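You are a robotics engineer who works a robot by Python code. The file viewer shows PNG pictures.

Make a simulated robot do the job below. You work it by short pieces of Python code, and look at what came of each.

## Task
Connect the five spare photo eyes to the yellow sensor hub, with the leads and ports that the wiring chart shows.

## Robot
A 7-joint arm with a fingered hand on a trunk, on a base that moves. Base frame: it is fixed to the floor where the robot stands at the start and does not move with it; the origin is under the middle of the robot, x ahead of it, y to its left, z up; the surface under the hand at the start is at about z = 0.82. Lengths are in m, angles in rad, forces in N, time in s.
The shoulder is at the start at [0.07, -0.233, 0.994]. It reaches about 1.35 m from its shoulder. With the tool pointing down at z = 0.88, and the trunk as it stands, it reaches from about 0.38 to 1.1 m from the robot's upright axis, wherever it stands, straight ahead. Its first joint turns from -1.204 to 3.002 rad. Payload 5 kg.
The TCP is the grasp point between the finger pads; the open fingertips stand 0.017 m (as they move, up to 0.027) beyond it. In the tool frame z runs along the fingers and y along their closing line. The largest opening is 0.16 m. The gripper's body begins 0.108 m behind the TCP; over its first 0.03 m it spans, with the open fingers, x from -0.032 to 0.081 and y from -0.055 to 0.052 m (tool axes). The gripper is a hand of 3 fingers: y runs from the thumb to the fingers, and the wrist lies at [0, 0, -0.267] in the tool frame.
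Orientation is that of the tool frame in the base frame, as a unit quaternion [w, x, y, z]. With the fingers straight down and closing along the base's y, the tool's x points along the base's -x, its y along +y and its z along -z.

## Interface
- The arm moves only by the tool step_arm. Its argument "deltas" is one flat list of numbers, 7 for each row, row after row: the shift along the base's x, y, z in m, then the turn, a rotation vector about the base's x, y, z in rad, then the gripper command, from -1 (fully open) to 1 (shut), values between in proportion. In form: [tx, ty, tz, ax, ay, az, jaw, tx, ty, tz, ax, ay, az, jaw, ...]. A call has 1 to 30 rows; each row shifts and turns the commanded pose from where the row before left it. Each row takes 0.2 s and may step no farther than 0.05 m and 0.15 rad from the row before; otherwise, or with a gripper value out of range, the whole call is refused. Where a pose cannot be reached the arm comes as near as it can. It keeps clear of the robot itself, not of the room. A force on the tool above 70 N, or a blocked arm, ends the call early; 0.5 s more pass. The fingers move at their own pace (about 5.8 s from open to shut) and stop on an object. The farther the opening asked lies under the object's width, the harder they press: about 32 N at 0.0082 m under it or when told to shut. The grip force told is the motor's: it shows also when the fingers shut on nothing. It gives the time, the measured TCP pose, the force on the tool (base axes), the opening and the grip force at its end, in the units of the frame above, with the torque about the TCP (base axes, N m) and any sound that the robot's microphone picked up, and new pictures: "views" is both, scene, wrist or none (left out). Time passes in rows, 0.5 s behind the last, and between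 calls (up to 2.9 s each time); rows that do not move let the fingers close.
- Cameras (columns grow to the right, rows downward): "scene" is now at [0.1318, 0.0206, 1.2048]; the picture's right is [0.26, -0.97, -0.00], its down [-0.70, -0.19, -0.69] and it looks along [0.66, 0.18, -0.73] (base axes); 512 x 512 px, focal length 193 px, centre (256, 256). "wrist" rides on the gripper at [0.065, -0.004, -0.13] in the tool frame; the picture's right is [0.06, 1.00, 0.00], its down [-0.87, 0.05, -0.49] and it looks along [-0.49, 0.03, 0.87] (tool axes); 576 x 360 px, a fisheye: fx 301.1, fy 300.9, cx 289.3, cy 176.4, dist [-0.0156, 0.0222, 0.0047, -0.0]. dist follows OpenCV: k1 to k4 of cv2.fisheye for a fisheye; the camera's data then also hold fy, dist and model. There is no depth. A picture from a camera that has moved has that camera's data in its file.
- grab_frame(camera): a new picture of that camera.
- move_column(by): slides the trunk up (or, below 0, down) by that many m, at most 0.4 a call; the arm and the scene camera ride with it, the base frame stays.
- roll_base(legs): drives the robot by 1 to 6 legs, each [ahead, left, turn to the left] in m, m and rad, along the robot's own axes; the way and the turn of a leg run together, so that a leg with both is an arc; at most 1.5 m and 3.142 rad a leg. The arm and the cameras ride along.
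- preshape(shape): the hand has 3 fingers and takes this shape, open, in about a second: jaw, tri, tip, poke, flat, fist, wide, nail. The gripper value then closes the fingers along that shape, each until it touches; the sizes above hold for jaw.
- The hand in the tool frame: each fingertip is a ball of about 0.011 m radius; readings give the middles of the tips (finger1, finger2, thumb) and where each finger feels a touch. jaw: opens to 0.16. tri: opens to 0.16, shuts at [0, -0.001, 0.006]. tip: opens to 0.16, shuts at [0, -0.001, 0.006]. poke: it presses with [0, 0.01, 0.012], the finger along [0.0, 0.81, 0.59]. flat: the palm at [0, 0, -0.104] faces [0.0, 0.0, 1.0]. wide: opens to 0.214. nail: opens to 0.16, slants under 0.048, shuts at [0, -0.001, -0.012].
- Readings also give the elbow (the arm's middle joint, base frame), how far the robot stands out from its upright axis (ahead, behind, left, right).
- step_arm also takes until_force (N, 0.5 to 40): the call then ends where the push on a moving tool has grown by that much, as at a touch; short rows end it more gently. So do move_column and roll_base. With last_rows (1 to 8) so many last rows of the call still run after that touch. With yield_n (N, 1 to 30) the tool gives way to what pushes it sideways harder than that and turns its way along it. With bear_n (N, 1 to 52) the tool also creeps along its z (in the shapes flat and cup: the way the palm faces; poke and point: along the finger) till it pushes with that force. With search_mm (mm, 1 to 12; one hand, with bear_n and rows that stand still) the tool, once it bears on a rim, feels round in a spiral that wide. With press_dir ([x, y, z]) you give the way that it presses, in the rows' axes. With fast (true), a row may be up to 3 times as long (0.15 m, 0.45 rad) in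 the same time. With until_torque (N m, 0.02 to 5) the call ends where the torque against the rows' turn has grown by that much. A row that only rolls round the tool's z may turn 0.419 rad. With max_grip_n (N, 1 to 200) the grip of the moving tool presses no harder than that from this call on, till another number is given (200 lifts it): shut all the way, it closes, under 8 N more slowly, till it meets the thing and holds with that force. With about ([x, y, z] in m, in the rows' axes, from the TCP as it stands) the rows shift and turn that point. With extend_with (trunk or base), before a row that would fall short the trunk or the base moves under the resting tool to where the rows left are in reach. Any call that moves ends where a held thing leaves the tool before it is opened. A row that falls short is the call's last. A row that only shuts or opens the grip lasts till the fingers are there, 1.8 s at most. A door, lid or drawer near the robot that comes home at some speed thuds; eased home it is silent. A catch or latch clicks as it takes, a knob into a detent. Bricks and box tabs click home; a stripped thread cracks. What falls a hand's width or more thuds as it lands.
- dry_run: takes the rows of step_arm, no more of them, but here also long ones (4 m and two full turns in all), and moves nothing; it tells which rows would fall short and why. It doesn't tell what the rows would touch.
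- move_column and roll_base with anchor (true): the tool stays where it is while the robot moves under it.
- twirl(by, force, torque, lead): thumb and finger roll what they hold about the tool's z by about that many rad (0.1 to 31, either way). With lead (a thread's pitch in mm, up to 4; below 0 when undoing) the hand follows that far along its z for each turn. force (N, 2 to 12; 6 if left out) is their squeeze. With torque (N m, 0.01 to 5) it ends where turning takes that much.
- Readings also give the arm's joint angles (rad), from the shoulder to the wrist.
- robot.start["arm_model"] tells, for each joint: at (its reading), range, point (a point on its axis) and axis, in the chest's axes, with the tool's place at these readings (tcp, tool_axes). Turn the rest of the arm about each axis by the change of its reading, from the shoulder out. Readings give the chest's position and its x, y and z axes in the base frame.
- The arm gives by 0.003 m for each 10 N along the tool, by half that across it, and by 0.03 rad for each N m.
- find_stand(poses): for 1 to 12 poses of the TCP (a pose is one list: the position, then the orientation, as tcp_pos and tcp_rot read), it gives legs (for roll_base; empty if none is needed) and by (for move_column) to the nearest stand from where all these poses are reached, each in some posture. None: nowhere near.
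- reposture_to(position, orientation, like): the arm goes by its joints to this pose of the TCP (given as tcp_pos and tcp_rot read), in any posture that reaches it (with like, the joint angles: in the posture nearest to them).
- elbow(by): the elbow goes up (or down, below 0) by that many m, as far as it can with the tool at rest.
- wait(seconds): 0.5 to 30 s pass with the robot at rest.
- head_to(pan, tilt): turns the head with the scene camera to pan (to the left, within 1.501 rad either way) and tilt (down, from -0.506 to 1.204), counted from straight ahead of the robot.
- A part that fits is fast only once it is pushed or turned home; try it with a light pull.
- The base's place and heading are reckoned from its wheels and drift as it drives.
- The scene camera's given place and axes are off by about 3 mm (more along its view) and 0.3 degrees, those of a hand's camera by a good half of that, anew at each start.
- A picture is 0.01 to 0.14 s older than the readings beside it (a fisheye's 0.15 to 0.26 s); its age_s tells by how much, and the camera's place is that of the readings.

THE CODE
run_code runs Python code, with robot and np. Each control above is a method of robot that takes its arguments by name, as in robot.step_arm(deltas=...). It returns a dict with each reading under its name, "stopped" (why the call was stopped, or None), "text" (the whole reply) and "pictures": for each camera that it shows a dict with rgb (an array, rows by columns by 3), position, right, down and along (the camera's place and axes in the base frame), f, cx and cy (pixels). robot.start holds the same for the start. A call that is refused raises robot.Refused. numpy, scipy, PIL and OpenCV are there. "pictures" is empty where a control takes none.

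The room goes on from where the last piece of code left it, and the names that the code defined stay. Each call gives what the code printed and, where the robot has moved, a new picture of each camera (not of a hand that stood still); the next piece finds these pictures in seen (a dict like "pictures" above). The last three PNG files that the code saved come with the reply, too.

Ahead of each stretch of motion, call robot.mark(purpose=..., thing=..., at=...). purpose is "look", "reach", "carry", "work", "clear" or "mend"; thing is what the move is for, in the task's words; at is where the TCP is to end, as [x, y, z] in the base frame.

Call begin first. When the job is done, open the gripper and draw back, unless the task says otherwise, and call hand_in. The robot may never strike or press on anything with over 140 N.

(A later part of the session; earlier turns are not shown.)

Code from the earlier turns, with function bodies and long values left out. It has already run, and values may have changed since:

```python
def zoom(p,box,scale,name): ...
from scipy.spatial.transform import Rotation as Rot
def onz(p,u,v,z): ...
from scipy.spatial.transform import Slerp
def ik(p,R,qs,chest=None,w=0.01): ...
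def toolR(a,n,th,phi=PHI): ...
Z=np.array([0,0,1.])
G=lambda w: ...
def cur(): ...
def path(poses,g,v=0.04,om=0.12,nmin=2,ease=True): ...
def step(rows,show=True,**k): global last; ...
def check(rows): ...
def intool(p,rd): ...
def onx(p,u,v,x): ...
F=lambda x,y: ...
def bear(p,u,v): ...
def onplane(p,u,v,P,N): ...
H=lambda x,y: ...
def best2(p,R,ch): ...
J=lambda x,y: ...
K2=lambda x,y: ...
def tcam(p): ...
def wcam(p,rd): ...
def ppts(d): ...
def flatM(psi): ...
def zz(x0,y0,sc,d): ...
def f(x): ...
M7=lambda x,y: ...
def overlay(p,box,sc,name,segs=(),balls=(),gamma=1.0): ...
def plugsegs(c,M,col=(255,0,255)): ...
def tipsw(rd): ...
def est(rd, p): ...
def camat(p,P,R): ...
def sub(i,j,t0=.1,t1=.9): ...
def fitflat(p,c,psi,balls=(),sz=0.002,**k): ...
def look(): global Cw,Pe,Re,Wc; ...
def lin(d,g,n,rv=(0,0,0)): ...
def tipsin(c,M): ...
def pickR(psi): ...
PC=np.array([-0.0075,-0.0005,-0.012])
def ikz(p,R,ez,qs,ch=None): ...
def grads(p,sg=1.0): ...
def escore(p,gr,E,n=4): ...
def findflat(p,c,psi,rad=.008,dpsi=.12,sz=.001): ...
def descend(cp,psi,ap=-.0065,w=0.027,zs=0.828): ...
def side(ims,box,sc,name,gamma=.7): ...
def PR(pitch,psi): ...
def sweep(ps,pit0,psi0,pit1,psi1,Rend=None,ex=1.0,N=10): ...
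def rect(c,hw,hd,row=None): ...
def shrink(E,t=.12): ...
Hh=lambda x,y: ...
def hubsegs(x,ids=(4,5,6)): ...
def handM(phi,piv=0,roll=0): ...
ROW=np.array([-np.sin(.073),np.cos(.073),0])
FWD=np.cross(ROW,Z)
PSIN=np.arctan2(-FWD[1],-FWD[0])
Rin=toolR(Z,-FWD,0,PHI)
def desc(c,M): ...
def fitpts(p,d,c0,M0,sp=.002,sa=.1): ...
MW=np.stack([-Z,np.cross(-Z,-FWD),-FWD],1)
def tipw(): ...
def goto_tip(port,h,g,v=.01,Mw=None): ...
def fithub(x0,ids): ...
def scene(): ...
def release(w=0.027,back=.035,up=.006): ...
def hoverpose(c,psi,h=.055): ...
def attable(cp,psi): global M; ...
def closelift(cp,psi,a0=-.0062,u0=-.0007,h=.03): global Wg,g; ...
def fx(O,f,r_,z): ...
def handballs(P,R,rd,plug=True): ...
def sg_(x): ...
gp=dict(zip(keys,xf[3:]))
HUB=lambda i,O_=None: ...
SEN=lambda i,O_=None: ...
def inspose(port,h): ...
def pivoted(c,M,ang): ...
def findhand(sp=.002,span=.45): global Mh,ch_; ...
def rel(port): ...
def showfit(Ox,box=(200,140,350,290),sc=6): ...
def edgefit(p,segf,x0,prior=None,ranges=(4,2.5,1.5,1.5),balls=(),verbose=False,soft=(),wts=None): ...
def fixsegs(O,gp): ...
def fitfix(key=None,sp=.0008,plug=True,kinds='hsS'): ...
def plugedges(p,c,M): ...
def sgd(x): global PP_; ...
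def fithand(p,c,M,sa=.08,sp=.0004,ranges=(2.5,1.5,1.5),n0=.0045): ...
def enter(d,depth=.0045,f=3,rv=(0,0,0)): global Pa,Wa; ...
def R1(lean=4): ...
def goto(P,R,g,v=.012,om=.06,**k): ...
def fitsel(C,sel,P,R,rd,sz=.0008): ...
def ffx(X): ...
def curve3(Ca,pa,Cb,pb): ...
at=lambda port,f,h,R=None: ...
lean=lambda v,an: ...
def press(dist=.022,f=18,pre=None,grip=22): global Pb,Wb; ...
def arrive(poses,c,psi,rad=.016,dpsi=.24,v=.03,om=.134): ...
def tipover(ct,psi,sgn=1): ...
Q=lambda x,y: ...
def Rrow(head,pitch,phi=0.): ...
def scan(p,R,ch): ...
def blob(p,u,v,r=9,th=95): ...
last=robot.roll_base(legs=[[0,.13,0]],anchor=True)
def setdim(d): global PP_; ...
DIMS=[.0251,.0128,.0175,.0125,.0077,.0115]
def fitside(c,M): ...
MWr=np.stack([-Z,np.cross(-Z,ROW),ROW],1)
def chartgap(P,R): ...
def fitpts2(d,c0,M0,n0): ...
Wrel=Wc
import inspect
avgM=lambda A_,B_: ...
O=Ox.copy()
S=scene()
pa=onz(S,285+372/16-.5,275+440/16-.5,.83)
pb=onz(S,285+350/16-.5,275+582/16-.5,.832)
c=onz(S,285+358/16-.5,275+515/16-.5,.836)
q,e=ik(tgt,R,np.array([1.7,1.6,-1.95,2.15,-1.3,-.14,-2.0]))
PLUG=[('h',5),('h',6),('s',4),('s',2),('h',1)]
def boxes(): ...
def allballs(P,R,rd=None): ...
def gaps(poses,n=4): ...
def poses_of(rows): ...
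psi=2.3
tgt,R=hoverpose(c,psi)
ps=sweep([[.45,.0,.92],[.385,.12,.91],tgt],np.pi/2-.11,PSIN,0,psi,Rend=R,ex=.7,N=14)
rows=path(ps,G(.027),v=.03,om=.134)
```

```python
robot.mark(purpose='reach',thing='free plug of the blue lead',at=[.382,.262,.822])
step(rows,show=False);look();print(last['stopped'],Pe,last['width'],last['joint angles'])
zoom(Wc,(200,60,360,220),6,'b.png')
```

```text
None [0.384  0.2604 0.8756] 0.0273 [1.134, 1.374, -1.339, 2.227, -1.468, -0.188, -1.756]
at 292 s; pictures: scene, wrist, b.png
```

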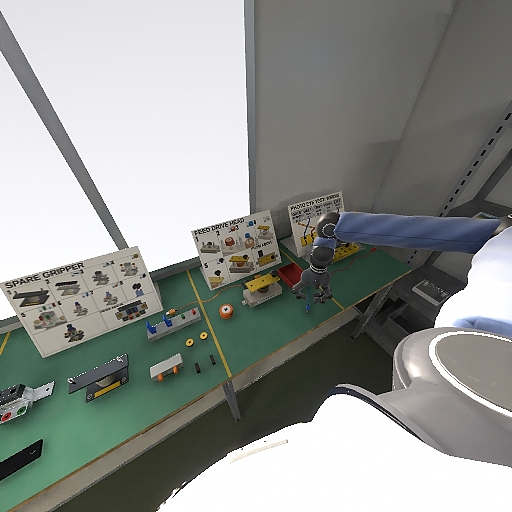

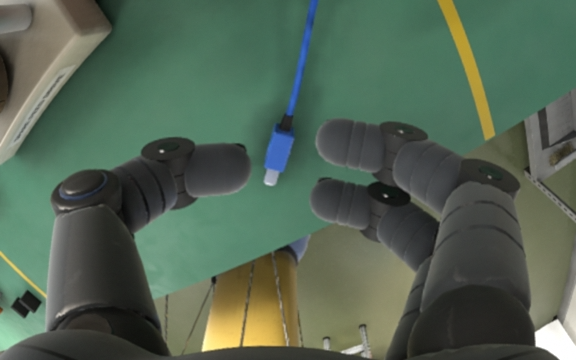

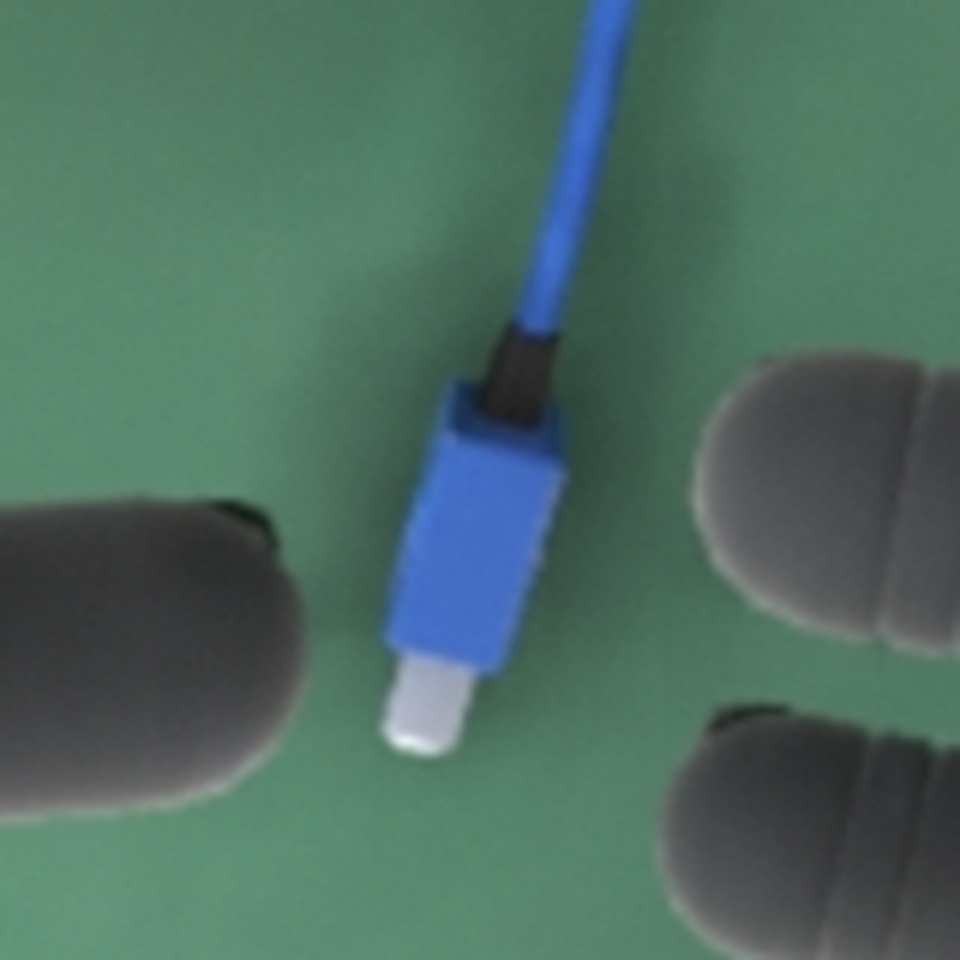

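```python
import linecache
ks=sorted([k for k in linecache.cache if k.startswith('code')],key=lambda s:int(s[4:]))
setdim(DIMS)
c=onz(Cw,200+478/6-.5,60+553/6-.5,.8375)-[0,0,.009];print(c)
cp,psi=findflat(Cw,c,2.3,rad=.005,dpsi=.12);print(cp,psi)
overlay(Cw,(220,80,340,210),5,'b.png',plugsegs(cp,flatM(psi)),gamma=.9)
for yaw in(0,7,13):
  for piv in (7,12):
    M_=handM(np.radians(yaw),-np.radians(piv),np.radians(-3));c_=np.array([-.0075,-.001,-.0126])+M_[:,0]*.004-M_[:,2]*.0062
    R_=Rot.from_rotvec(Z*np.radians(3)).as_matrix()@MWr@M_.T;P_=SEN(1)-Z*.012-R_@(c_+M_[:,0]*.0249)
    print(yaw,piv,P_,'head %.1f'%np.degrees(np.arctan2(R_[1,2],R_[0,2])),'chartgap %.4f'%chartgap(P_,R_));gaps([(P_,R_)],5)
    print('   hub1 boot top in tool',R_.T@(HUB(1)+Z*.038-P_))
zoom(Wrel,(0,0,576,360),2,'a.png')
```

```text
[0.3736 0.2701 0.8285]
n 27 rms 0.37
[0.3734 0.2707 0.8286] 2.3808610704995257
0 7 [ 0.6669 -0.0476  0.9248] head -85.8 chartgap 0.0172
[('chart', (-0.0085, 0, 31)), ('sen1', (-0.0011, 0, 12)), ('booth1', (-0.0001, 0, 18)), ('sen0', (0.0107, 0, 38)), ('plugh1', (0.011, 0, 17))]
   hub1 boot top in tool [-0.0323  0.0673 -0.0335]
0 12 [ 0.6669 -0.048   0.9236] head -85.8 chartgap 0.0191
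[('chart', (-0.0066, 0, 31)), ('sen1', (-0.0011, 0, 12)), ('booth1', (0.0022, 0, 17)), ('plugh1', (0.0129, 0, 17)), ('sen0', (0.0183, 0, 38))]
   hub1 boot top in tool [-0.0341  0.0673 -0.0313]
7 7 [ 0.6678 -0.0475  0.9249] head -85.8 chartgap 0.0129
[('chart', (-0.0131, 0, 31)), ('sen1', (0.0018, 0, 12)), ('booth1', (0.0065, 0, 17)), ('sen0', (0.009, 0, 38)), ('plugh1', (0.0175, 0, 17))]
   hub1 boot top in tool [-0.0405  0.0637 -0.0335]
7 12 [ 0.6678 -0.048   0.9237] head -85.8 chartgap 0.0148
[('chart', (-0.0111, 0, 31)), ('sen1', (0.0017, 0, 12)), ('booth1', (0.0082, 0, 17)), ('sen0', (0.0165, 0, 38)), ('plugh1', (0.0191, 0, 15))]
   hub1 boot top in tool [-0.0422  0.0635 -0.0313]
13 7 [ 0.6686 -0.0474  0.9249] head -85.8 chartgap 0.0098
[('chart', (-0.0163, 0, 31)), ('sen1', (0.0042, 0, 12)), ('sen0', (0.0076, 0, 38)), ('booth1', (0.012, 0, 17)), ('plugh1', (0.0231, 0, 15))]
   hub1 boot top in tool [-0.0471  0.0599 -0.0335]
13 12 [ 0.6686 -0.0479  0.9237] head -85.8 chartgap 0.0118
[('chart', (-0.0143, 0, 31)), ('sen1', (0.0041, 0, 12)), ('booth1', (0.0137, 0, 17)), ('sen0', (0.0149, 0, 38)), ('plugh1', (0.0239, 0, 15))]
   hub1 boot top in tool [-0.0487  0.0595 -0.0313]
at 292 s; pictures: b.png, a.png
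```

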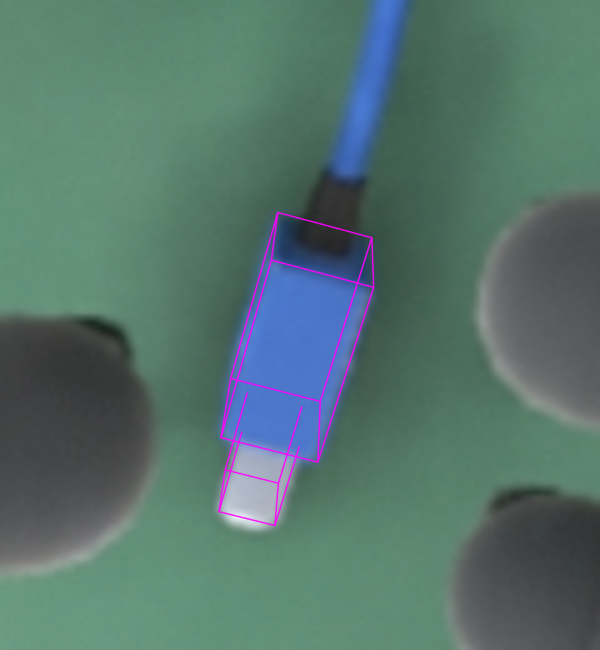

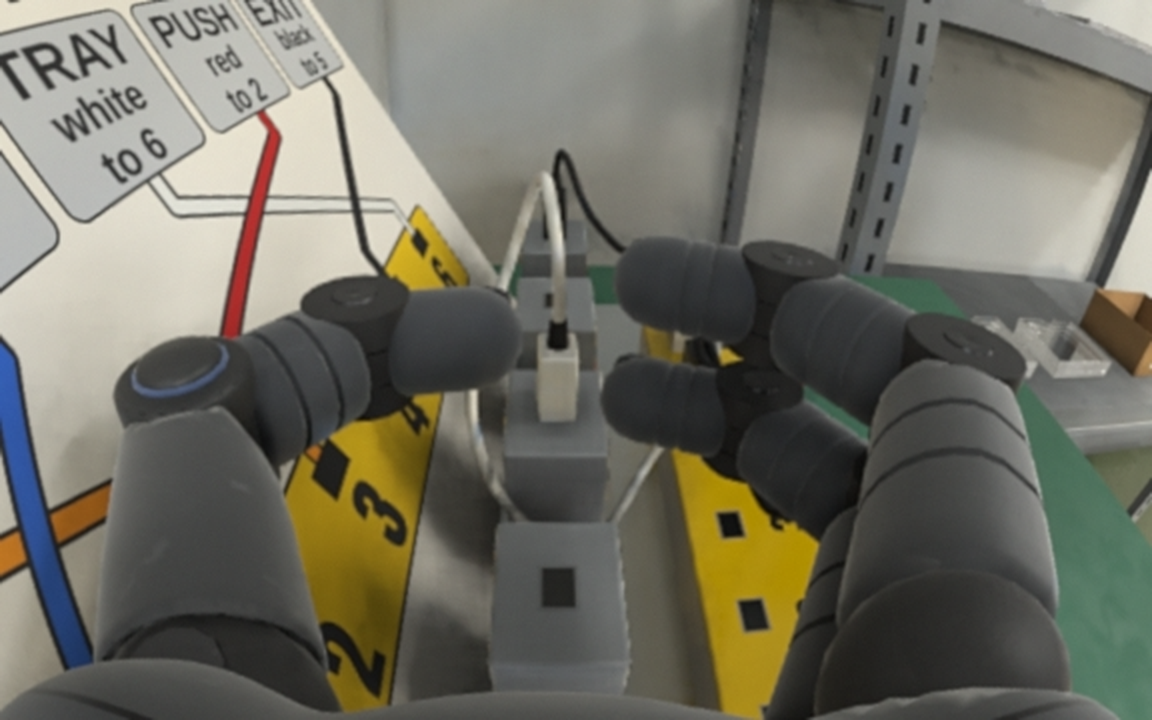

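```python
M=flatM(psi);R=toolR(-M[:,0],Z,-7,np.radians(9));R=Rot.from_rotvec(-M[:,0]*np.radians(3)).as_matrix()@R
t=cp-M[:,0]*.003-R@PC;t[2]=.8203+.0118-(R@[.015,.012,-.012])[2];print(t)
d=t-Pe;rv=Rot.from_matrix(R@Re.T).as_rotvec()
rows=lin([d[0],d[1],d[2]*.4],G(.024),3,rv)+lin([0,0,d[2]*.6],G(.02),4)
if check(rows):
    step(rows,show=False);look()
    cp,psi=findflat(Cw,cp,psi,rad=.003,dpsi=.06);M=flatM(psi);tt=tipsin(cp,M);print(Pe,cp,psi,tt,last.get('touch'),last['wrist_force'])
    overlay(Cw,(220,120,340,250),5,'b.png',plugsegs(cp,flatM(psi)),gamma=.9)
    sh=M[:,0]*(-.003-tt[1:,0].mean())+M[:,1]*(-.0005-tt[1:,1].mean());print(sh)
    if np.linalg.norm(sh)<.005:
        g=1.0
        step(lin(sh,G(.016),2)+lin([0,0,0],g,5),max_grip_n=7,show=False);look();Wg=Wc;print(last['width'],last.get('touch'))
        robot.mark(purpose='carry',thing='blue lead to the BELT photo eye',at=[.667,-.048,.945])
        step(lin([0,0,.012],g,2)+lin([.008,-.008,.02],g,2),show=False);look();print(last['width'],last['finger_force'],last.get('touch'))
        side([Wg,Wc],(235,135,325,245),7,'a.png',.9)
```

```text
[0.3808 0.2655 0.8227]
n 38 rms 0.33
[0.3812 0.2658 0.822 ] [0.3749 0.2695 0.8287] 2.387376514032607 [[-0.027  -0.0179  0.0024]
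 [ 0.0038 -0.0204  0.0052]
 [-0.0052  0.0228  0.0079]] [[0.0194, 0.0149, -0.001], None, None] [-0.1, -1.1, 2.3]
[ 0.0005 -0.0028  0.    ]
0.0047 [[0.0095, 0.0015, -0.0093], [-0.0158, 0.0062, -0.0116], [-0.0008, -0.0084, -0.0133]]
0.0047 6.8 [[0.0104, 0.0012, -0.0098], [-0.0153, 0.0058, -0.0131], [0.0, -0.0082, -0.0118]]
at 298 s; pictures: scene, wrist, b.png, a.png
```

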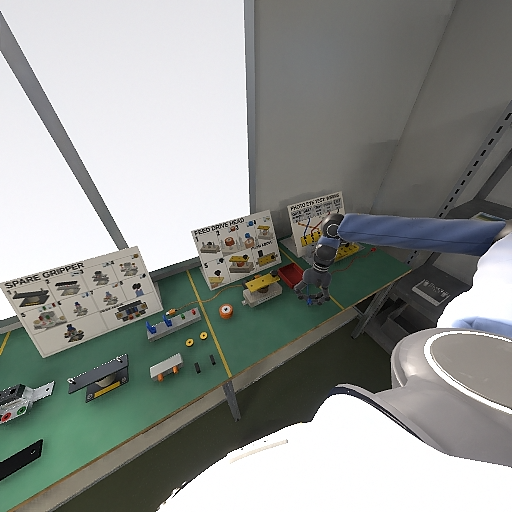

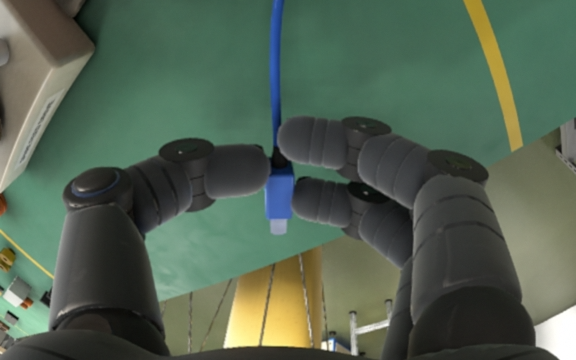

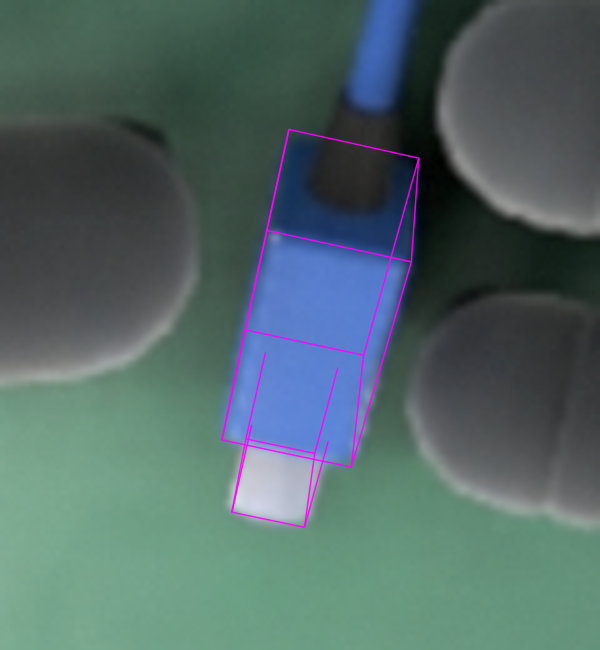

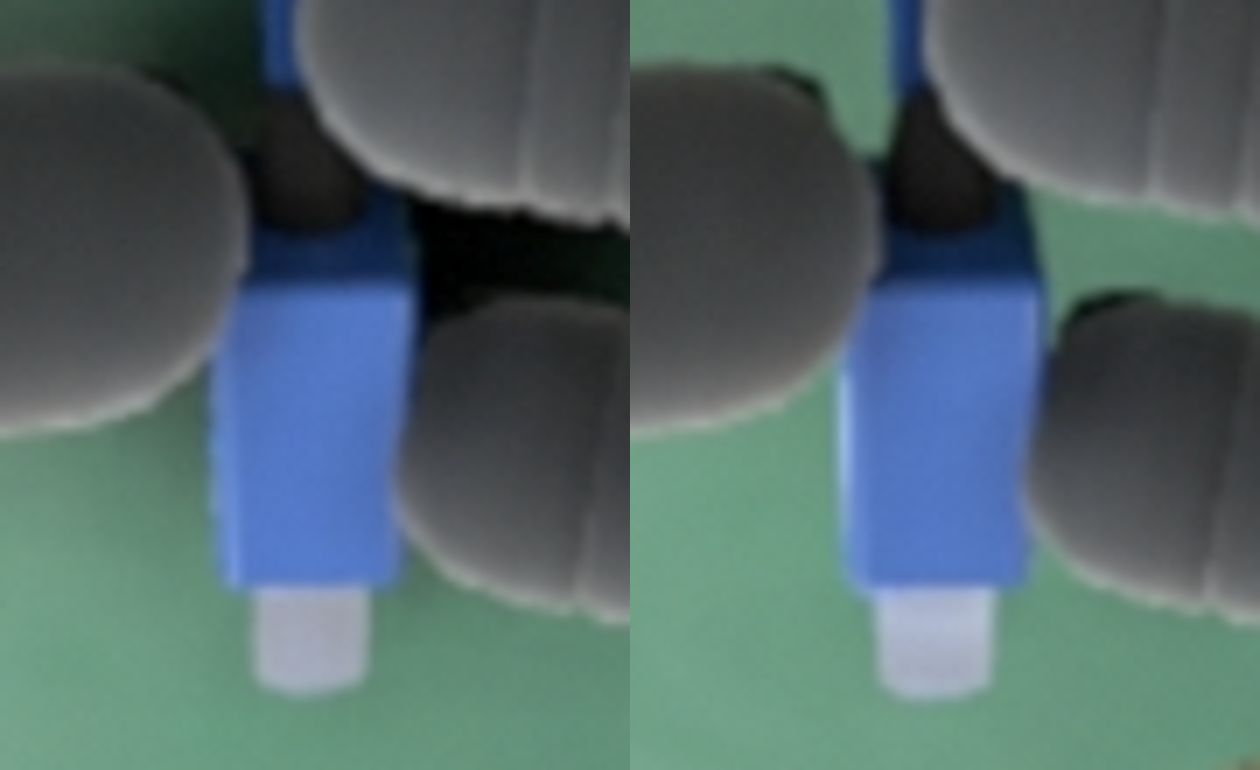

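```python
ch_,Mh=fitpts2(zz(235,135,7,dict(Blt=(412,281),Flt=(400,588),Frt=(226,597),Frb=(208,455),Tlt=(362,692),Trt=(251,698))),np.array([-.0105,0,-.006]),handM(np.radians(-1),-np.radians(7),np.radians(-6)),.0062);desc(ch_,Mh)
Mw2=Rot.from_rotvec(Z*np.radians(3)).as_matrix()@MWr
R=Mw2@Mh.T;tipT=ch_+Mh[:,0]*.0249
print('heading',np.degrees(np.arctan2(R[1,2],R[0,2])),'pitch',np.degrees(np.arcsin(-R[2,2])),chartgap(SEN(1)-Z*.012-R@tipT,R))
tgt=SEN(1)+Z*.035-FWD*.006-R@tipT;print(tgt)
for ps in ([([.46,.20,.93],Rrow(np.radians(-50),.95)),([.57,.11,1.0],Rrow(np.radians(-65),.4)),([.635,.0,1.01],Rrow(np.radians(-76),.22)),(tgt,R)],
           [([.46,.18,.93],Rrow(np.radians(-45),.9)),([.56,.08,1.0],Rrow(np.radians(-55),.4)),([.635,-.02,1.01],Rrow(np.radians(-70),.22)),(tgt,R)]):
    rows=path(ps,g,v=.022,om=.11);print(len(rows),check(rows+lin([0,0,-.047],g,1)));gaps(poses_of(rows))
```

```text
res [ 0.2 -0.   0.4 -0.  -0.9  0.2 -0.1 -0.5 -0.3  0.2  0.8  0.2]
c [-0.0128 -0.0026 -0.0062] tip [-0.0377 -0.0015 -0.0053] yaw -2.4 pivot 2.1 roll -6.8
  tips in plug [-0.0282 -0.0108  0.0054  0.0029 -0.0153  0.0066 -0.0137  0.0145  0.0049] touch [array([-0.0231, -0.0044,  0.0033]), array([ 0.0026, -0.0074,  0.0079]), array([-0.0132,  0.0057,  0.0044])]
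heading -89.6709045124063 pitch 2.0727914640339566 0.016292433336922384
[ 0.6586 -0.0474  0.9744]
would fall short: row 11, 12, 13, 14, 15, 16, 18, 21, 22, 23, 24 (row 11: joint 3, 5 at its end (1 is at the shoulder); short by 0.019 m and 0.07 rad; another posture of the arm reaches the last pose; with extend_with the robot looks for a place from which the rows are in reach)
25 False
[('chart', (0.0237, 24, 31)), ('bench', (0.0333, 0, 0)), ('booth1', (0.0422, 24, 18)), ('sen1', (0.0425, 24, 14))]
would fall short: row 12, 13, 14, 15, 16, 19, 21, 22, 23, 24, 25 (row 12: joint 3, 5 at its end (1 is at the shoulder); short by 0.008 m and 0.035 rad; another posture of the arm reaches the last pose; with extend_with the robot looks for a place from which the rows are in reach)
26 False
[('chart', (0.0237, 25, 31)), ('bench', (0.0332, 0, 0)), ('booth1', (0.0422, 25, 18)), ('sen1', (0.0425, 25, 14))]
at 301 s; pictures: scene, wrist
```

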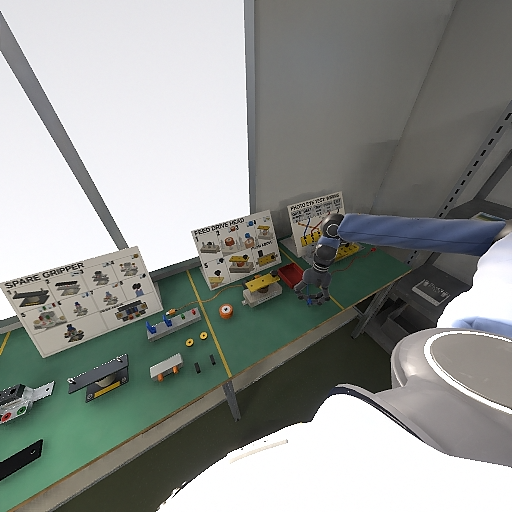

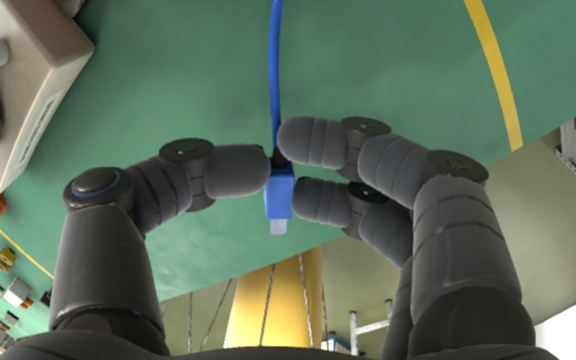

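```python
ch0=np.array(last['chest position'])
P_=[('now',cur()[0],cur()[1]),('mid',[.57,.11,1.0],Rrow(np.radians(-65),.4)),('belt',tgt,R),('belthome',tgt-Z*.047,R),('gate',tgt+ROW*.075,R),('orR',[.64,.385,.83],pickR(-1.5)),('orL',[.613,.8,.83],pickR(1.6)),('hub3',HUB(3)+[0,0,.025],Rin),('gateF',SEN(0)+[0,0,.03],Rin),('free',[.42,.22,.87],pickR(2.))]
for dc in([0,0,0],[0,0,.1],[0,0,.18],[0,.12,0],[0,.12,.1],[0,.2,0],[0,.2,.1],[0,0,-.15]):
    print(dc,[(n,(lambda b:None if b is None else round(float(b[1]),2))(scan(np.array(p),R_,ch0+dc))) for n,p,R_ in P_])
```

```text
[0, 0, 0] [('now', 0.36), ('mid', 0.1), ('belt', 0.04), ('belthome', 0.05), ('gate', 0.09), ('orR', 0.37), ('orL', 0.43), ('hub3', 0.69), ('gateF', 0.72), ('free', 0.28)]
[0, 0, 0.1] [('now', 0.4), ('mid', 0.18), ('belt', 0.2), ('belthome', 0.22), ('gate', 0.12), ('orR', 0.42), ('orL', 0.43), ('hub3', 0.91), ('gateF', 0.91), ('free', 0.35)]
[0, 0, 0.18] [('now', 0.5), ('mid', 0.24), ('belt', 0.35), ('belthome', 0.36), ('gate', 0.28), ('orR', 0.47), ('orL', 0.43), ('hub3', 1.01), ('gateF', 0.98), ('free', 0.46)]
[0, 0.12, 0] [('now', 0.51), ('mid', 0.31), ('belt', 0.31), ('belthome', 0.32), ('gate', 0.22), ('orR', 0.35), ('orL', 0.42), ('hub3', 0.72), ('gateF', 0.7), ('free', 0.54)]
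[0, 0.12, 0.1] [('now', 0.38), ('mid', 0.4), ('belt', 0.34), ('belthome', 0.35), ('gate', 0.21), ('orR', 0.42), ('orL', 0.43), ('hub3', 0.88), ('gateF', 1.0), ('free', 0.41)]
[0, 0.2, 0] [('now', 0.63), ('mid', 0.5), ('belt', 0.37), ('belthome', 0.42), ('gate', 0.31), ('orR', 0.34), ('orL', 0.4), ('hub3', 0.83), ('gateF', 0.73), ('free', 0.61)]
[0, 0.2, 0.1] [('now', 0.39), ('mid', 0.58), ('belt', 0.51), ('belthome', 0.53), ('gate', 0.34), ('orR', 0.42), ('orL', 0.43), ('hub3', 0.52), ('gateF', 1.05), ('free', 0.43)]
[0, 0, -0.15] [('now', 0.27), ('mid', 0.01), ('belt', 0.16), ('belthome', 0.16), ('gate', 0.07), ('orR', 0.29), ('orL', 0.43), ('hub3', 0.34), ('gateF', 0.48), ('free', 0.31)]
at 301 s; pictures: none, as the robot has not moved
```

```python
last=robot.roll_base(legs=[[0,.2,0]],anchor=True);print(last['stopped'],last['tcp_pos'],last['joint angles'],last['elbow'],last['chest position'],last['width'],last.get('touch'));look()
ps=[([.46,.20,.93],Rrow(np.radians(-50),.95)),([.57,.11,1.0],Rrow(np.radians(-65),.4)),([.635,.0,1.01],Rrow(np.radians(-78),.2)),(tgt,R)]
rows=path(ps,g,v=.022,om=.11);print(len(rows),check(rows+lin([0,0,-.047],g,1)));gaps(poses_of(rows))
S=scene();zoom(S,(150,170,380,370),4,'a.png')
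```

```text
None [0.3906, 0.2547, 0.8552] [1.021, 1.55, -1.286, 1.822, -1.337, 0.051, -2.267] [0.0024, 0.1418, 1.3293] [-0.1187, 0.9257, 1.3437] 0.0043 [[0.0094, 0.0008, -0.0077], [-0.0156, 0.0058, -0.0124], [-0.0011, -0.008, -0.0109]]
25 True
[('chart', (0.0237, 24, 31)), ('bench', (0.0334, 0, 0)), ('booth1', (0.0422, 24, 18)), ('sen1', (0.0425, 24, 14))]
at 309 s; pictures: scene, wrist, a.png
```

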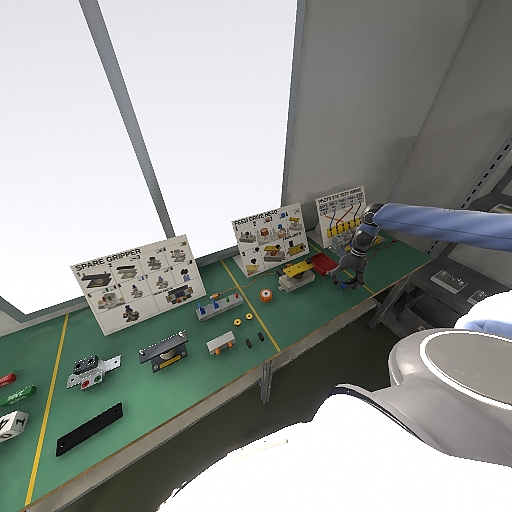

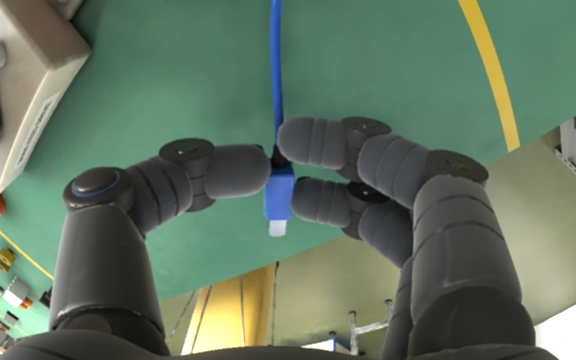

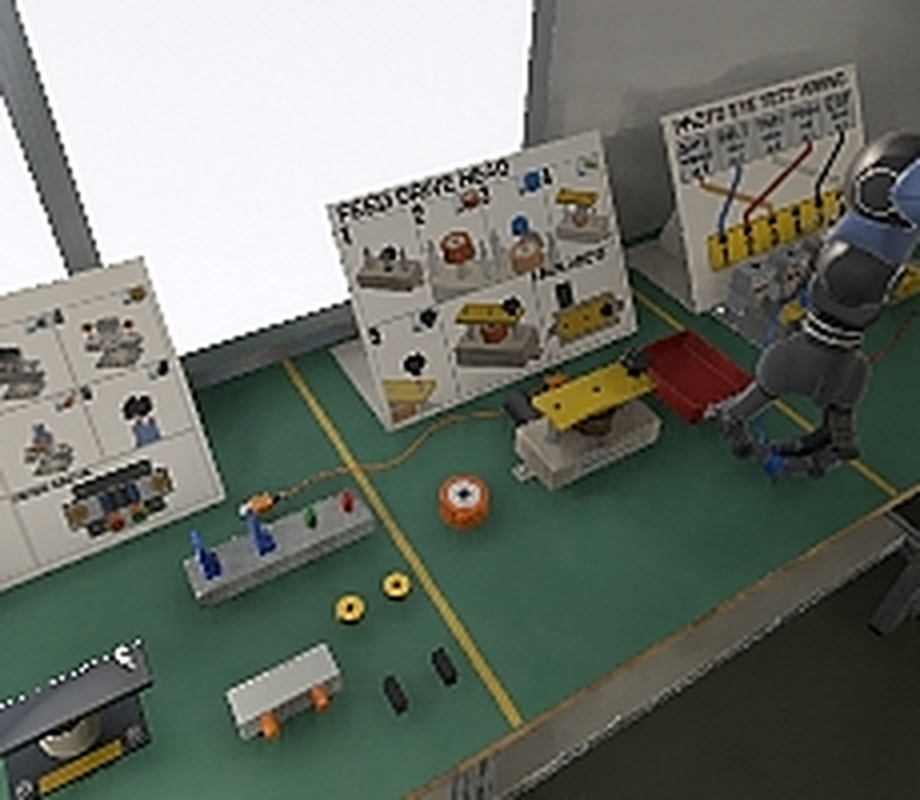

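```python
S93=S
rows=path(ps[:3],g,v=.022,om=.11)
step(rows);look();Wm=Cw
overlay(Cw,(100,60,480,360),3,'a.png',[(e[0],e[1],(255,0,0)) for k,e in fixsegs(O,gp)]+plugsegs(Pe+Re@ch_,Re@Mh),gamma=.8)
S=scene();zoom(S,(280,190,400,310),8,'b.png')
```

```text
t: 315.1
tcp_pos: [0.6358, -0.0026, 1.0089]
tcp_rot: [0.398, 0.603, -0.485, 0.493]
wrist_force: [0.2, -0.3, 1.2]
moment: [0.01, 0.0, -0.02]
width: 0.0044
finger_force: 7.0
fingertips: [[0.0157, 0.0076, -0.0113], [-0.0152, 0.0135, -0.0109], [0.0001, -0.0169, -0.0133]]
touch: [[0.0092, 0.0002, -0.0081], [-0.0141, 0.0057, -0.0137], [-0.0023, -0.0079, -0.01]]
joint angles: [1.7, 1.098, -2.213, 1.428, -1.468, -1.218, -1.154]
elbow: [0.2362, 0.218, 1.3549]
joints allow a turn about the tool's z of: [6.283, -1.92]
chest position: [-0.1168, 0.9245, 1.3422]
at 315 s; pictures: scene, wrist, a.png, b.png
```

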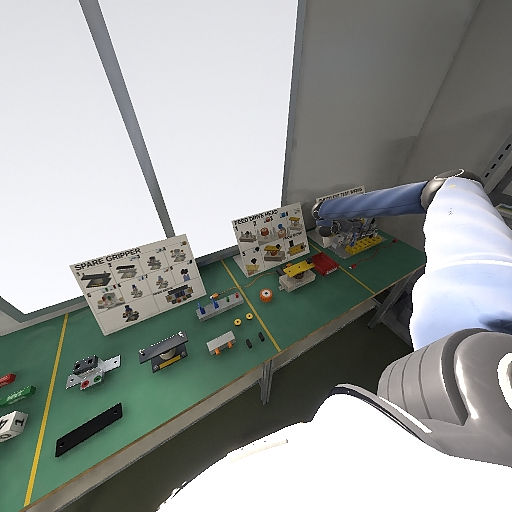

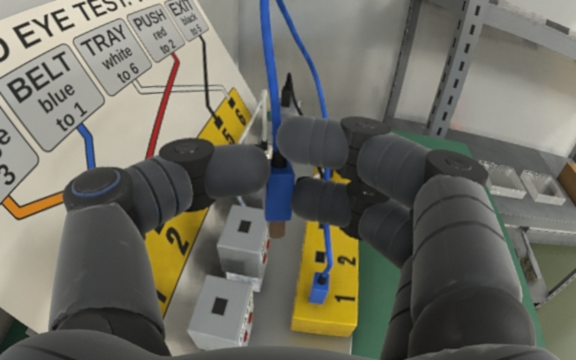

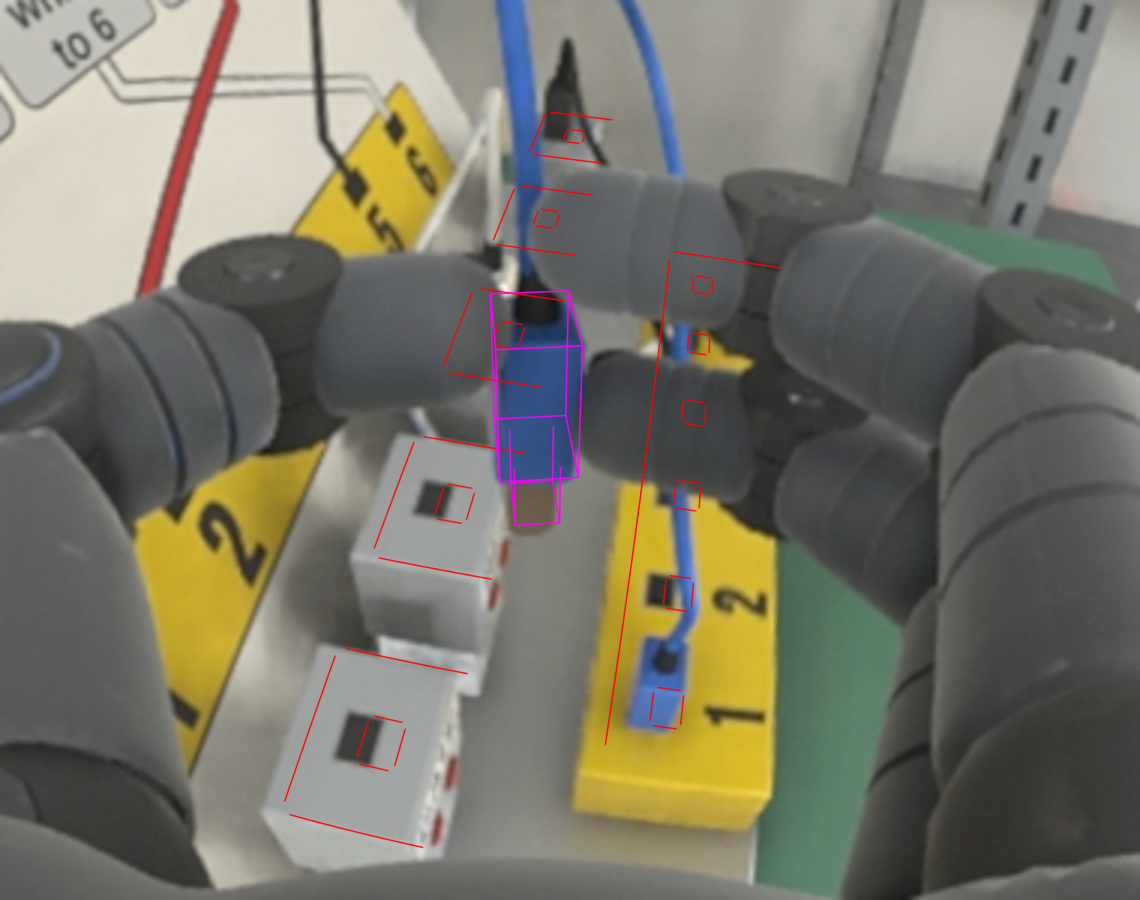

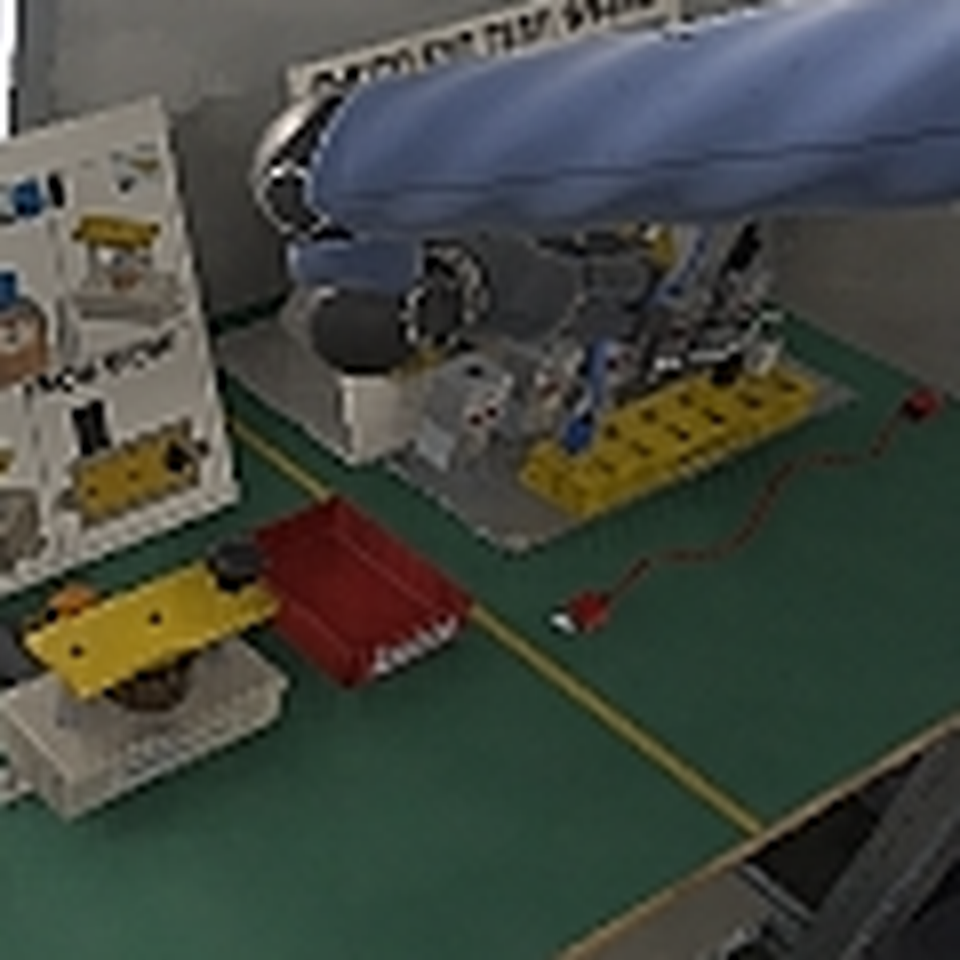

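```python
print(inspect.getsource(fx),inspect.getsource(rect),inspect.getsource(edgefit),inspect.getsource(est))
U=lambda x,y:(100+x/3-.5,60+y/3-.5)
for nm,p_,uv in (('gate',SEN(0),U(358,738)),('belt',SEN(1),U(434,499)),('h2',HUB(2),U(661,590))):
    print(nm,onz(Cw,*uv,p_[2])-p_)
```

```text
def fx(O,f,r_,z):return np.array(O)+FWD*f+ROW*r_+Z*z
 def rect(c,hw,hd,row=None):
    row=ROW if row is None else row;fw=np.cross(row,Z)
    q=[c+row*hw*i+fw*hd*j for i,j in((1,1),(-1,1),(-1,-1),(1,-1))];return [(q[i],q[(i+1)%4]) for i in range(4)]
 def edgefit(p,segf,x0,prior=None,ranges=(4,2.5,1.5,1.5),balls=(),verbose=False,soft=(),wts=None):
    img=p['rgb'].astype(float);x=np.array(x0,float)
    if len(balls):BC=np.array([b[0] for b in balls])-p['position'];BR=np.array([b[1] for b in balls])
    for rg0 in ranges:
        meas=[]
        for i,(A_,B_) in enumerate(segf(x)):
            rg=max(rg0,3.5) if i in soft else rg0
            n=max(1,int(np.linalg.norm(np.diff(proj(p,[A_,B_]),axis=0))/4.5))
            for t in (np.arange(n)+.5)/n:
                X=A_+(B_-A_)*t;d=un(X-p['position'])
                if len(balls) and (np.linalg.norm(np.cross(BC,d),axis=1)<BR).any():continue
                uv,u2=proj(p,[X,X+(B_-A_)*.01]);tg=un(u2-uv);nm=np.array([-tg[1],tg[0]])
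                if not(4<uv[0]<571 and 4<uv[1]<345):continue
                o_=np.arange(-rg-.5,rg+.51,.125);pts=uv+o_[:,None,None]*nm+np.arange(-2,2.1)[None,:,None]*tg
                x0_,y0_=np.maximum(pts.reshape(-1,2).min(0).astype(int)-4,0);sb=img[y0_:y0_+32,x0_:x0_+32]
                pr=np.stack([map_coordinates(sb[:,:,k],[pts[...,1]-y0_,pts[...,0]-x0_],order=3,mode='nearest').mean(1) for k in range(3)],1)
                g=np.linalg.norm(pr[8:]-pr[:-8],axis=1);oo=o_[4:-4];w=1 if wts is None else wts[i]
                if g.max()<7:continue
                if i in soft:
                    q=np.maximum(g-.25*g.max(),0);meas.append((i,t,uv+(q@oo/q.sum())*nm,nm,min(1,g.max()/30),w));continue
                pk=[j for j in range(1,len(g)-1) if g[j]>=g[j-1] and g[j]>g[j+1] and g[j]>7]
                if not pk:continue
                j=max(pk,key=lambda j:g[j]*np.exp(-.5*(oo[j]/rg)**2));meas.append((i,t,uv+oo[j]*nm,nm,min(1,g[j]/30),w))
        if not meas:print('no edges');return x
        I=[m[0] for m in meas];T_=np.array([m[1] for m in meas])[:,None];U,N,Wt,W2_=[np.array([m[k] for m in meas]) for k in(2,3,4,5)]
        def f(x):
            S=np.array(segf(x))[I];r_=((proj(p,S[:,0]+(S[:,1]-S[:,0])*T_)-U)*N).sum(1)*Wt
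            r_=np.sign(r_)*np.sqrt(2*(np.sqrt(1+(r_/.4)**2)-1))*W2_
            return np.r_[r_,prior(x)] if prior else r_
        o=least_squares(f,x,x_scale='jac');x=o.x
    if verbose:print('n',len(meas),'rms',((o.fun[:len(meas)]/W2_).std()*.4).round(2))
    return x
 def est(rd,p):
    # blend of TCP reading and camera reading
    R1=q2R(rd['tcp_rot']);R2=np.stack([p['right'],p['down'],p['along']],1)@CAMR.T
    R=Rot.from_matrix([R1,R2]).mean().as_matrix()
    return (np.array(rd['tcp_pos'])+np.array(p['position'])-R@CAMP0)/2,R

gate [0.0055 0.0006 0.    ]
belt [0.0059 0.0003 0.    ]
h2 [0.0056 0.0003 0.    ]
at 315 s; pictures: none, as the robot has not moved
```

```python
YAW=float(np.arctan2(FWD[1],FWD[0]))
def setyaw(y):
    global YAW,FWD,ROW,MW,MWr,Rin,PSIN
    Q=Rot.from_rotvec(Z*(y-YAW)).as_matrix();PSIN+=y-YAW;YAW=y;FWD=Q@FWD;ROW=Q@ROW;MW=Q@MW;MWr=Q@MWr;Rin=Q@Rin
def fityaw(plug=True):
    y0=YAW
    def sf(x):
        Q=Rot.from_rotvec(Z*x[3]).as_matrix();return [(x[:3]+Q@(e[0]-O),x[:3]+Q@(e[1]-O)) for k,e in fixsegs(O,gp)]
    x=edgefit(Cw,sf,np.r_[O,0],prior=lambda x:np.r_[(x[:3]-O)/[.004,.004,.0008],x[3]/.02],balls=handballs(Pe,Re,last,plug),verbose=True,ranges=(4,2,1.5));print(x);return x
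O=O+[.0057,.0004,0]
x=fityaw()
showfit(O,(100,60,480,360),3)
```

```text
n 91 rms 0.36
[ 0.6169 -0.1835  0.8577  0.0106]
at 315 s; pictures: a.png
```

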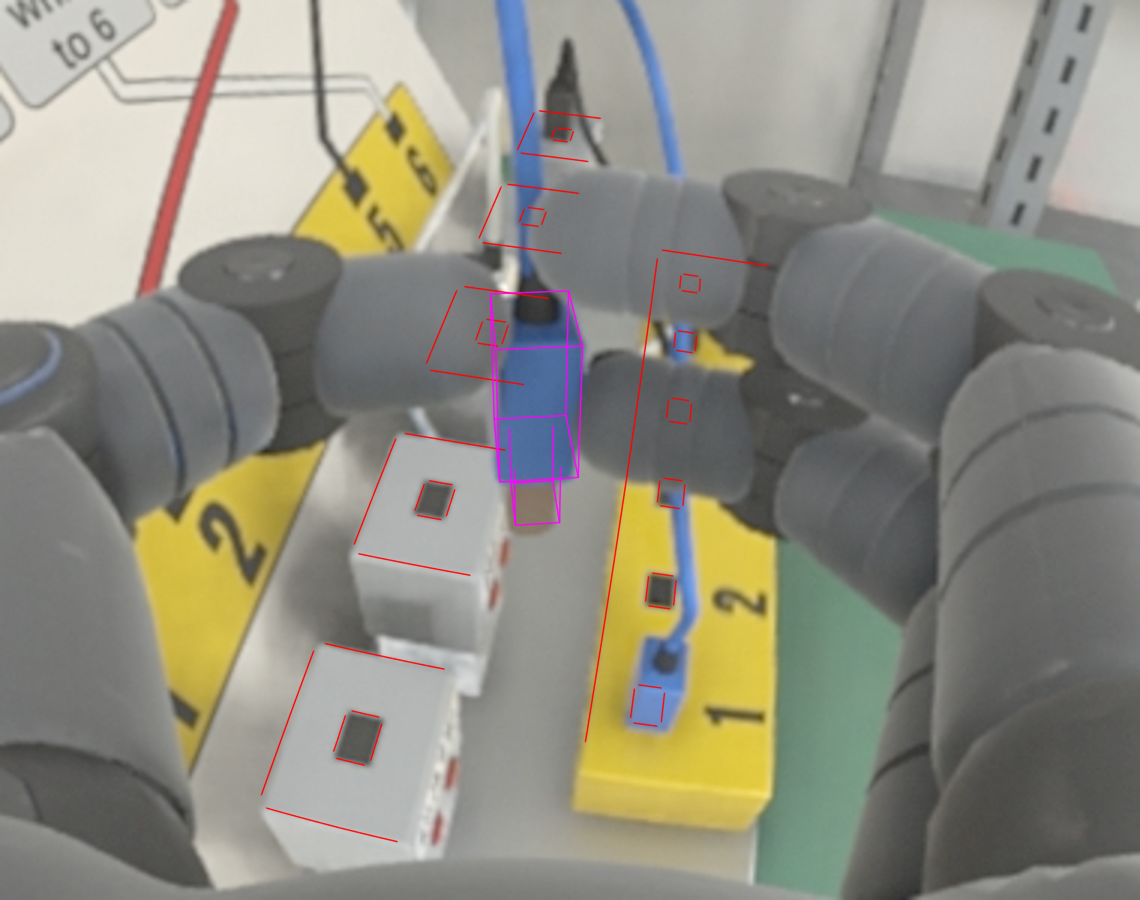

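```python
setyaw(YAW+.006);O=np.array([.6166,-.1825,.858])
Mw2=Rot.from_rotvec(Z*np.radians(3)).as_matrix()@MWr
def pitched(Mw,pit):
    R=Mw@Mh.T;p0=np.arcsin(-R[2,2]);return Rot.from_rotvec(FWD*(pit-p0)).as_matrix()@Mw
Mw3=pitched(Mw2,np.radians(6));R=Mw3@Mh.T;print(np.degrees(np.arcsin(-R[2,2])))
tgt=SEN(1)+Z*.014-R@tipT
rows=path([((cur()[0]+tgt)/2+[.005,-.01,.012],Slerp([0,1],Rot.from_matrix([cur()[1],R]))(.7).as_matrix()),(tgt,R)],g,v=.014,om=.07);gaps(poses_of(rows))
if check(rows+lin([0,0,-.028],g,1)):
    step(rows);look();Ox=fitfix(('s',1),sp=.001);d=rel(SEN(1,Ox))
    zoom(np.uint8((Wc['rgb']/255.)**.7*255),(235,135,325,275),7,'a.png')
```

```text
5.991085178804543
[('chart', (0.0093, 7, 31)), ('sen1', (0.0215, 7, 13)), ('booth1', (0.0251, 7, 18)), ('sen0', (0.0305, 7, 23))]
t: 317.9
tcp_pos: [0.6698, -0.0458, 0.9522]
tcp_rot: [-0.461, -0.517, 0.534, -0.485]
wrist_force: [-1.0, -0.5, -0.4]
moment: [0.02, 0.02, -0.02]
width: 0.0044
finger_force: 7.6
fingertips: [[0.0157, 0.0076, -0.0113], [-0.0152, 0.0135, -0.0109], [0.0001, -0.0169, -0.0133]]
touch: [[0.0089, -0.0001, -0.0077], [-0.0155, 0.0066, -0.0127], [-0.0022, -0.0069, -0.0092]]
joint angles: [1.464, 0.881, -2.135, 0.956, -1.431, -1.134, -1.098]
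elbow: [0.3327, 0.2873, 1.2841]
joints allow a turn about the tool's z of: [6.283, -1.92]
chest position: [-0.1158, 0.9245, 1.343]
n 38 rms 0.42
O [ 0.6164 -0.182   0.8591]
tip-port fwd,row,up [-0.0009  0.0018  0.0133] tilt fwd,row [0.2 3.9]
at 318 s; pictures: scene, wrist, a.png
```

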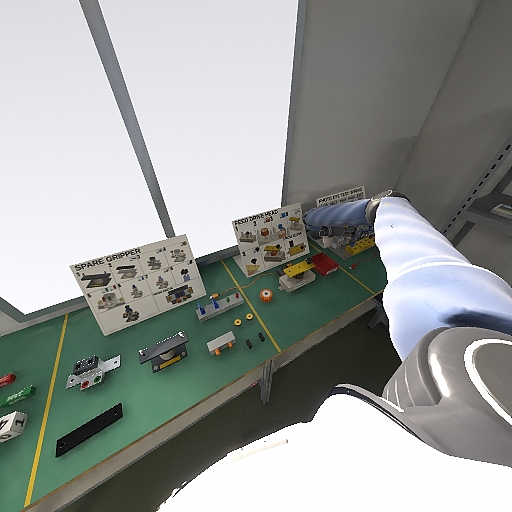

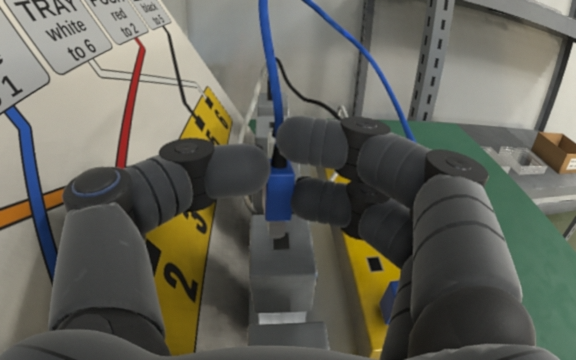

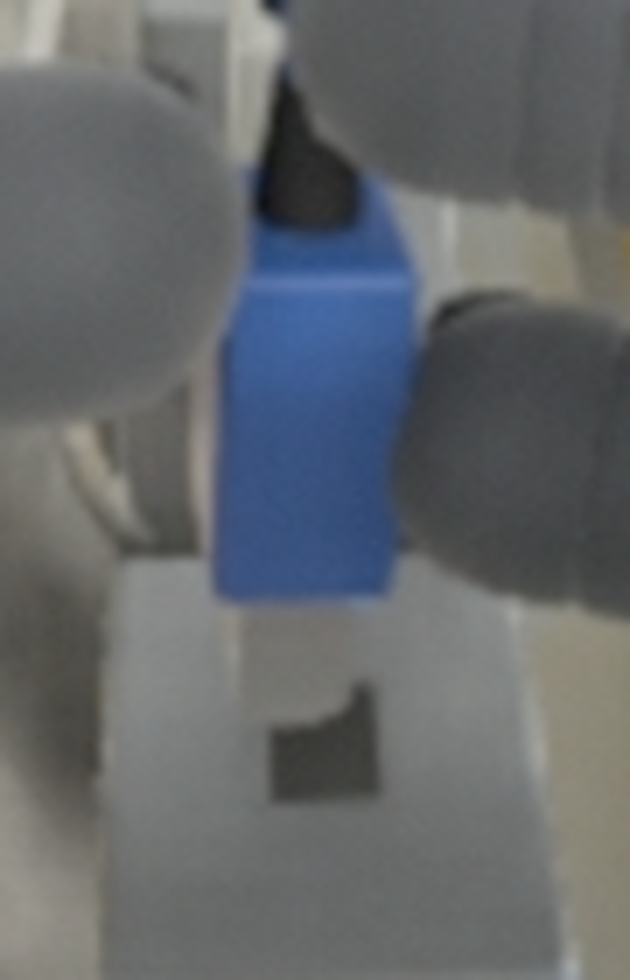

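```python
ch_,Mh=fitpts2(zz(235,135,7,dict(Blt=(419,279),Flt=(391,598),Frt=(214,603),Tlt=(351,720),Trt=(239,724))),ch_,Mh,.0062);desc(ch_,Mh)
d=rel(SEN(1,Ox));pc=onz(Cw,235+326/7-.5,135+799/7-.5,SEN(1,Ox)[2])-SEN(1,Ox);print('port near edge',pc@FWD,pc@ROW)
Mw_=Re@Mh;print('twist',np.degrees(np.arctan2(-Mw_[:,2]@FWD,Mw_[:,2]@ROW)))
showfit(Ox,(235,135,325,275),7)
for pit in(2,4,6):
    R_=Rot.from_rotvec(FWD*np.radians(pit-6)).as_matrix()@Re;print(pit,chartgap(Pe-Z*.025,R_));gaps([(Pe-Z*.025,R_)],5)
```

```text
res [-0.1 -0.4  0.7  0.6 -0.4  0.4 -0.6 -0.2  0.4 -0.4]
c [-0.0132 -0.0026 -0.0068] tip [-0.0381 -0.0024 -0.0082] yaw -0.4 pivot -3.2 roll -6.5
  tips in plug [-0.0286 -0.0096  0.0073  0.0023 -0.0155  0.0058 -0.0131  0.0149  0.0056] touch [array([-0.022 , -0.0024,  0.0024]), array([ 0.0027, -0.0085,  0.0068]), array([-0.0109,  0.0045,  0.0025])]
tip-port fwd,row,up [0.0002 0.0045 0.0132] tilt fwd,row [2.6 9. ]
port near edge -0.002644839980899941 0.006022724722777433
twist 2.692961233841044
2 0.017865886261324605
[('chart', (-0.0041, 0, 31)), ('sen1', (-0.0028, 0, 13)), ('booth1', (-0.0003, 0, 18)), ('sen0', (0.0054, 0, 38)), ('plugh1', (0.0081, 0, 18))]
4 0.018789997621175572
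[('chart', (-0.0031, 0, 31)), ('sen1', (-0.0023, 0, 13)), ('booth1', (0.0013, 0, 18)), ('sen0', (0.0078, 0, 23)), ('plugh1', (0.0099, 0, 18))]
6 0.01970987365534568
[('chart', (-0.0022, 0, 31)), ('sen1', (-0.0018, 0, 13)), ('booth1', (0.0029, 0, 18)), ('sen0', (0.0106, 0, 23)), ('plugh1', (0.0117, 0, 18))]
at 318 s; pictures: a.png
```

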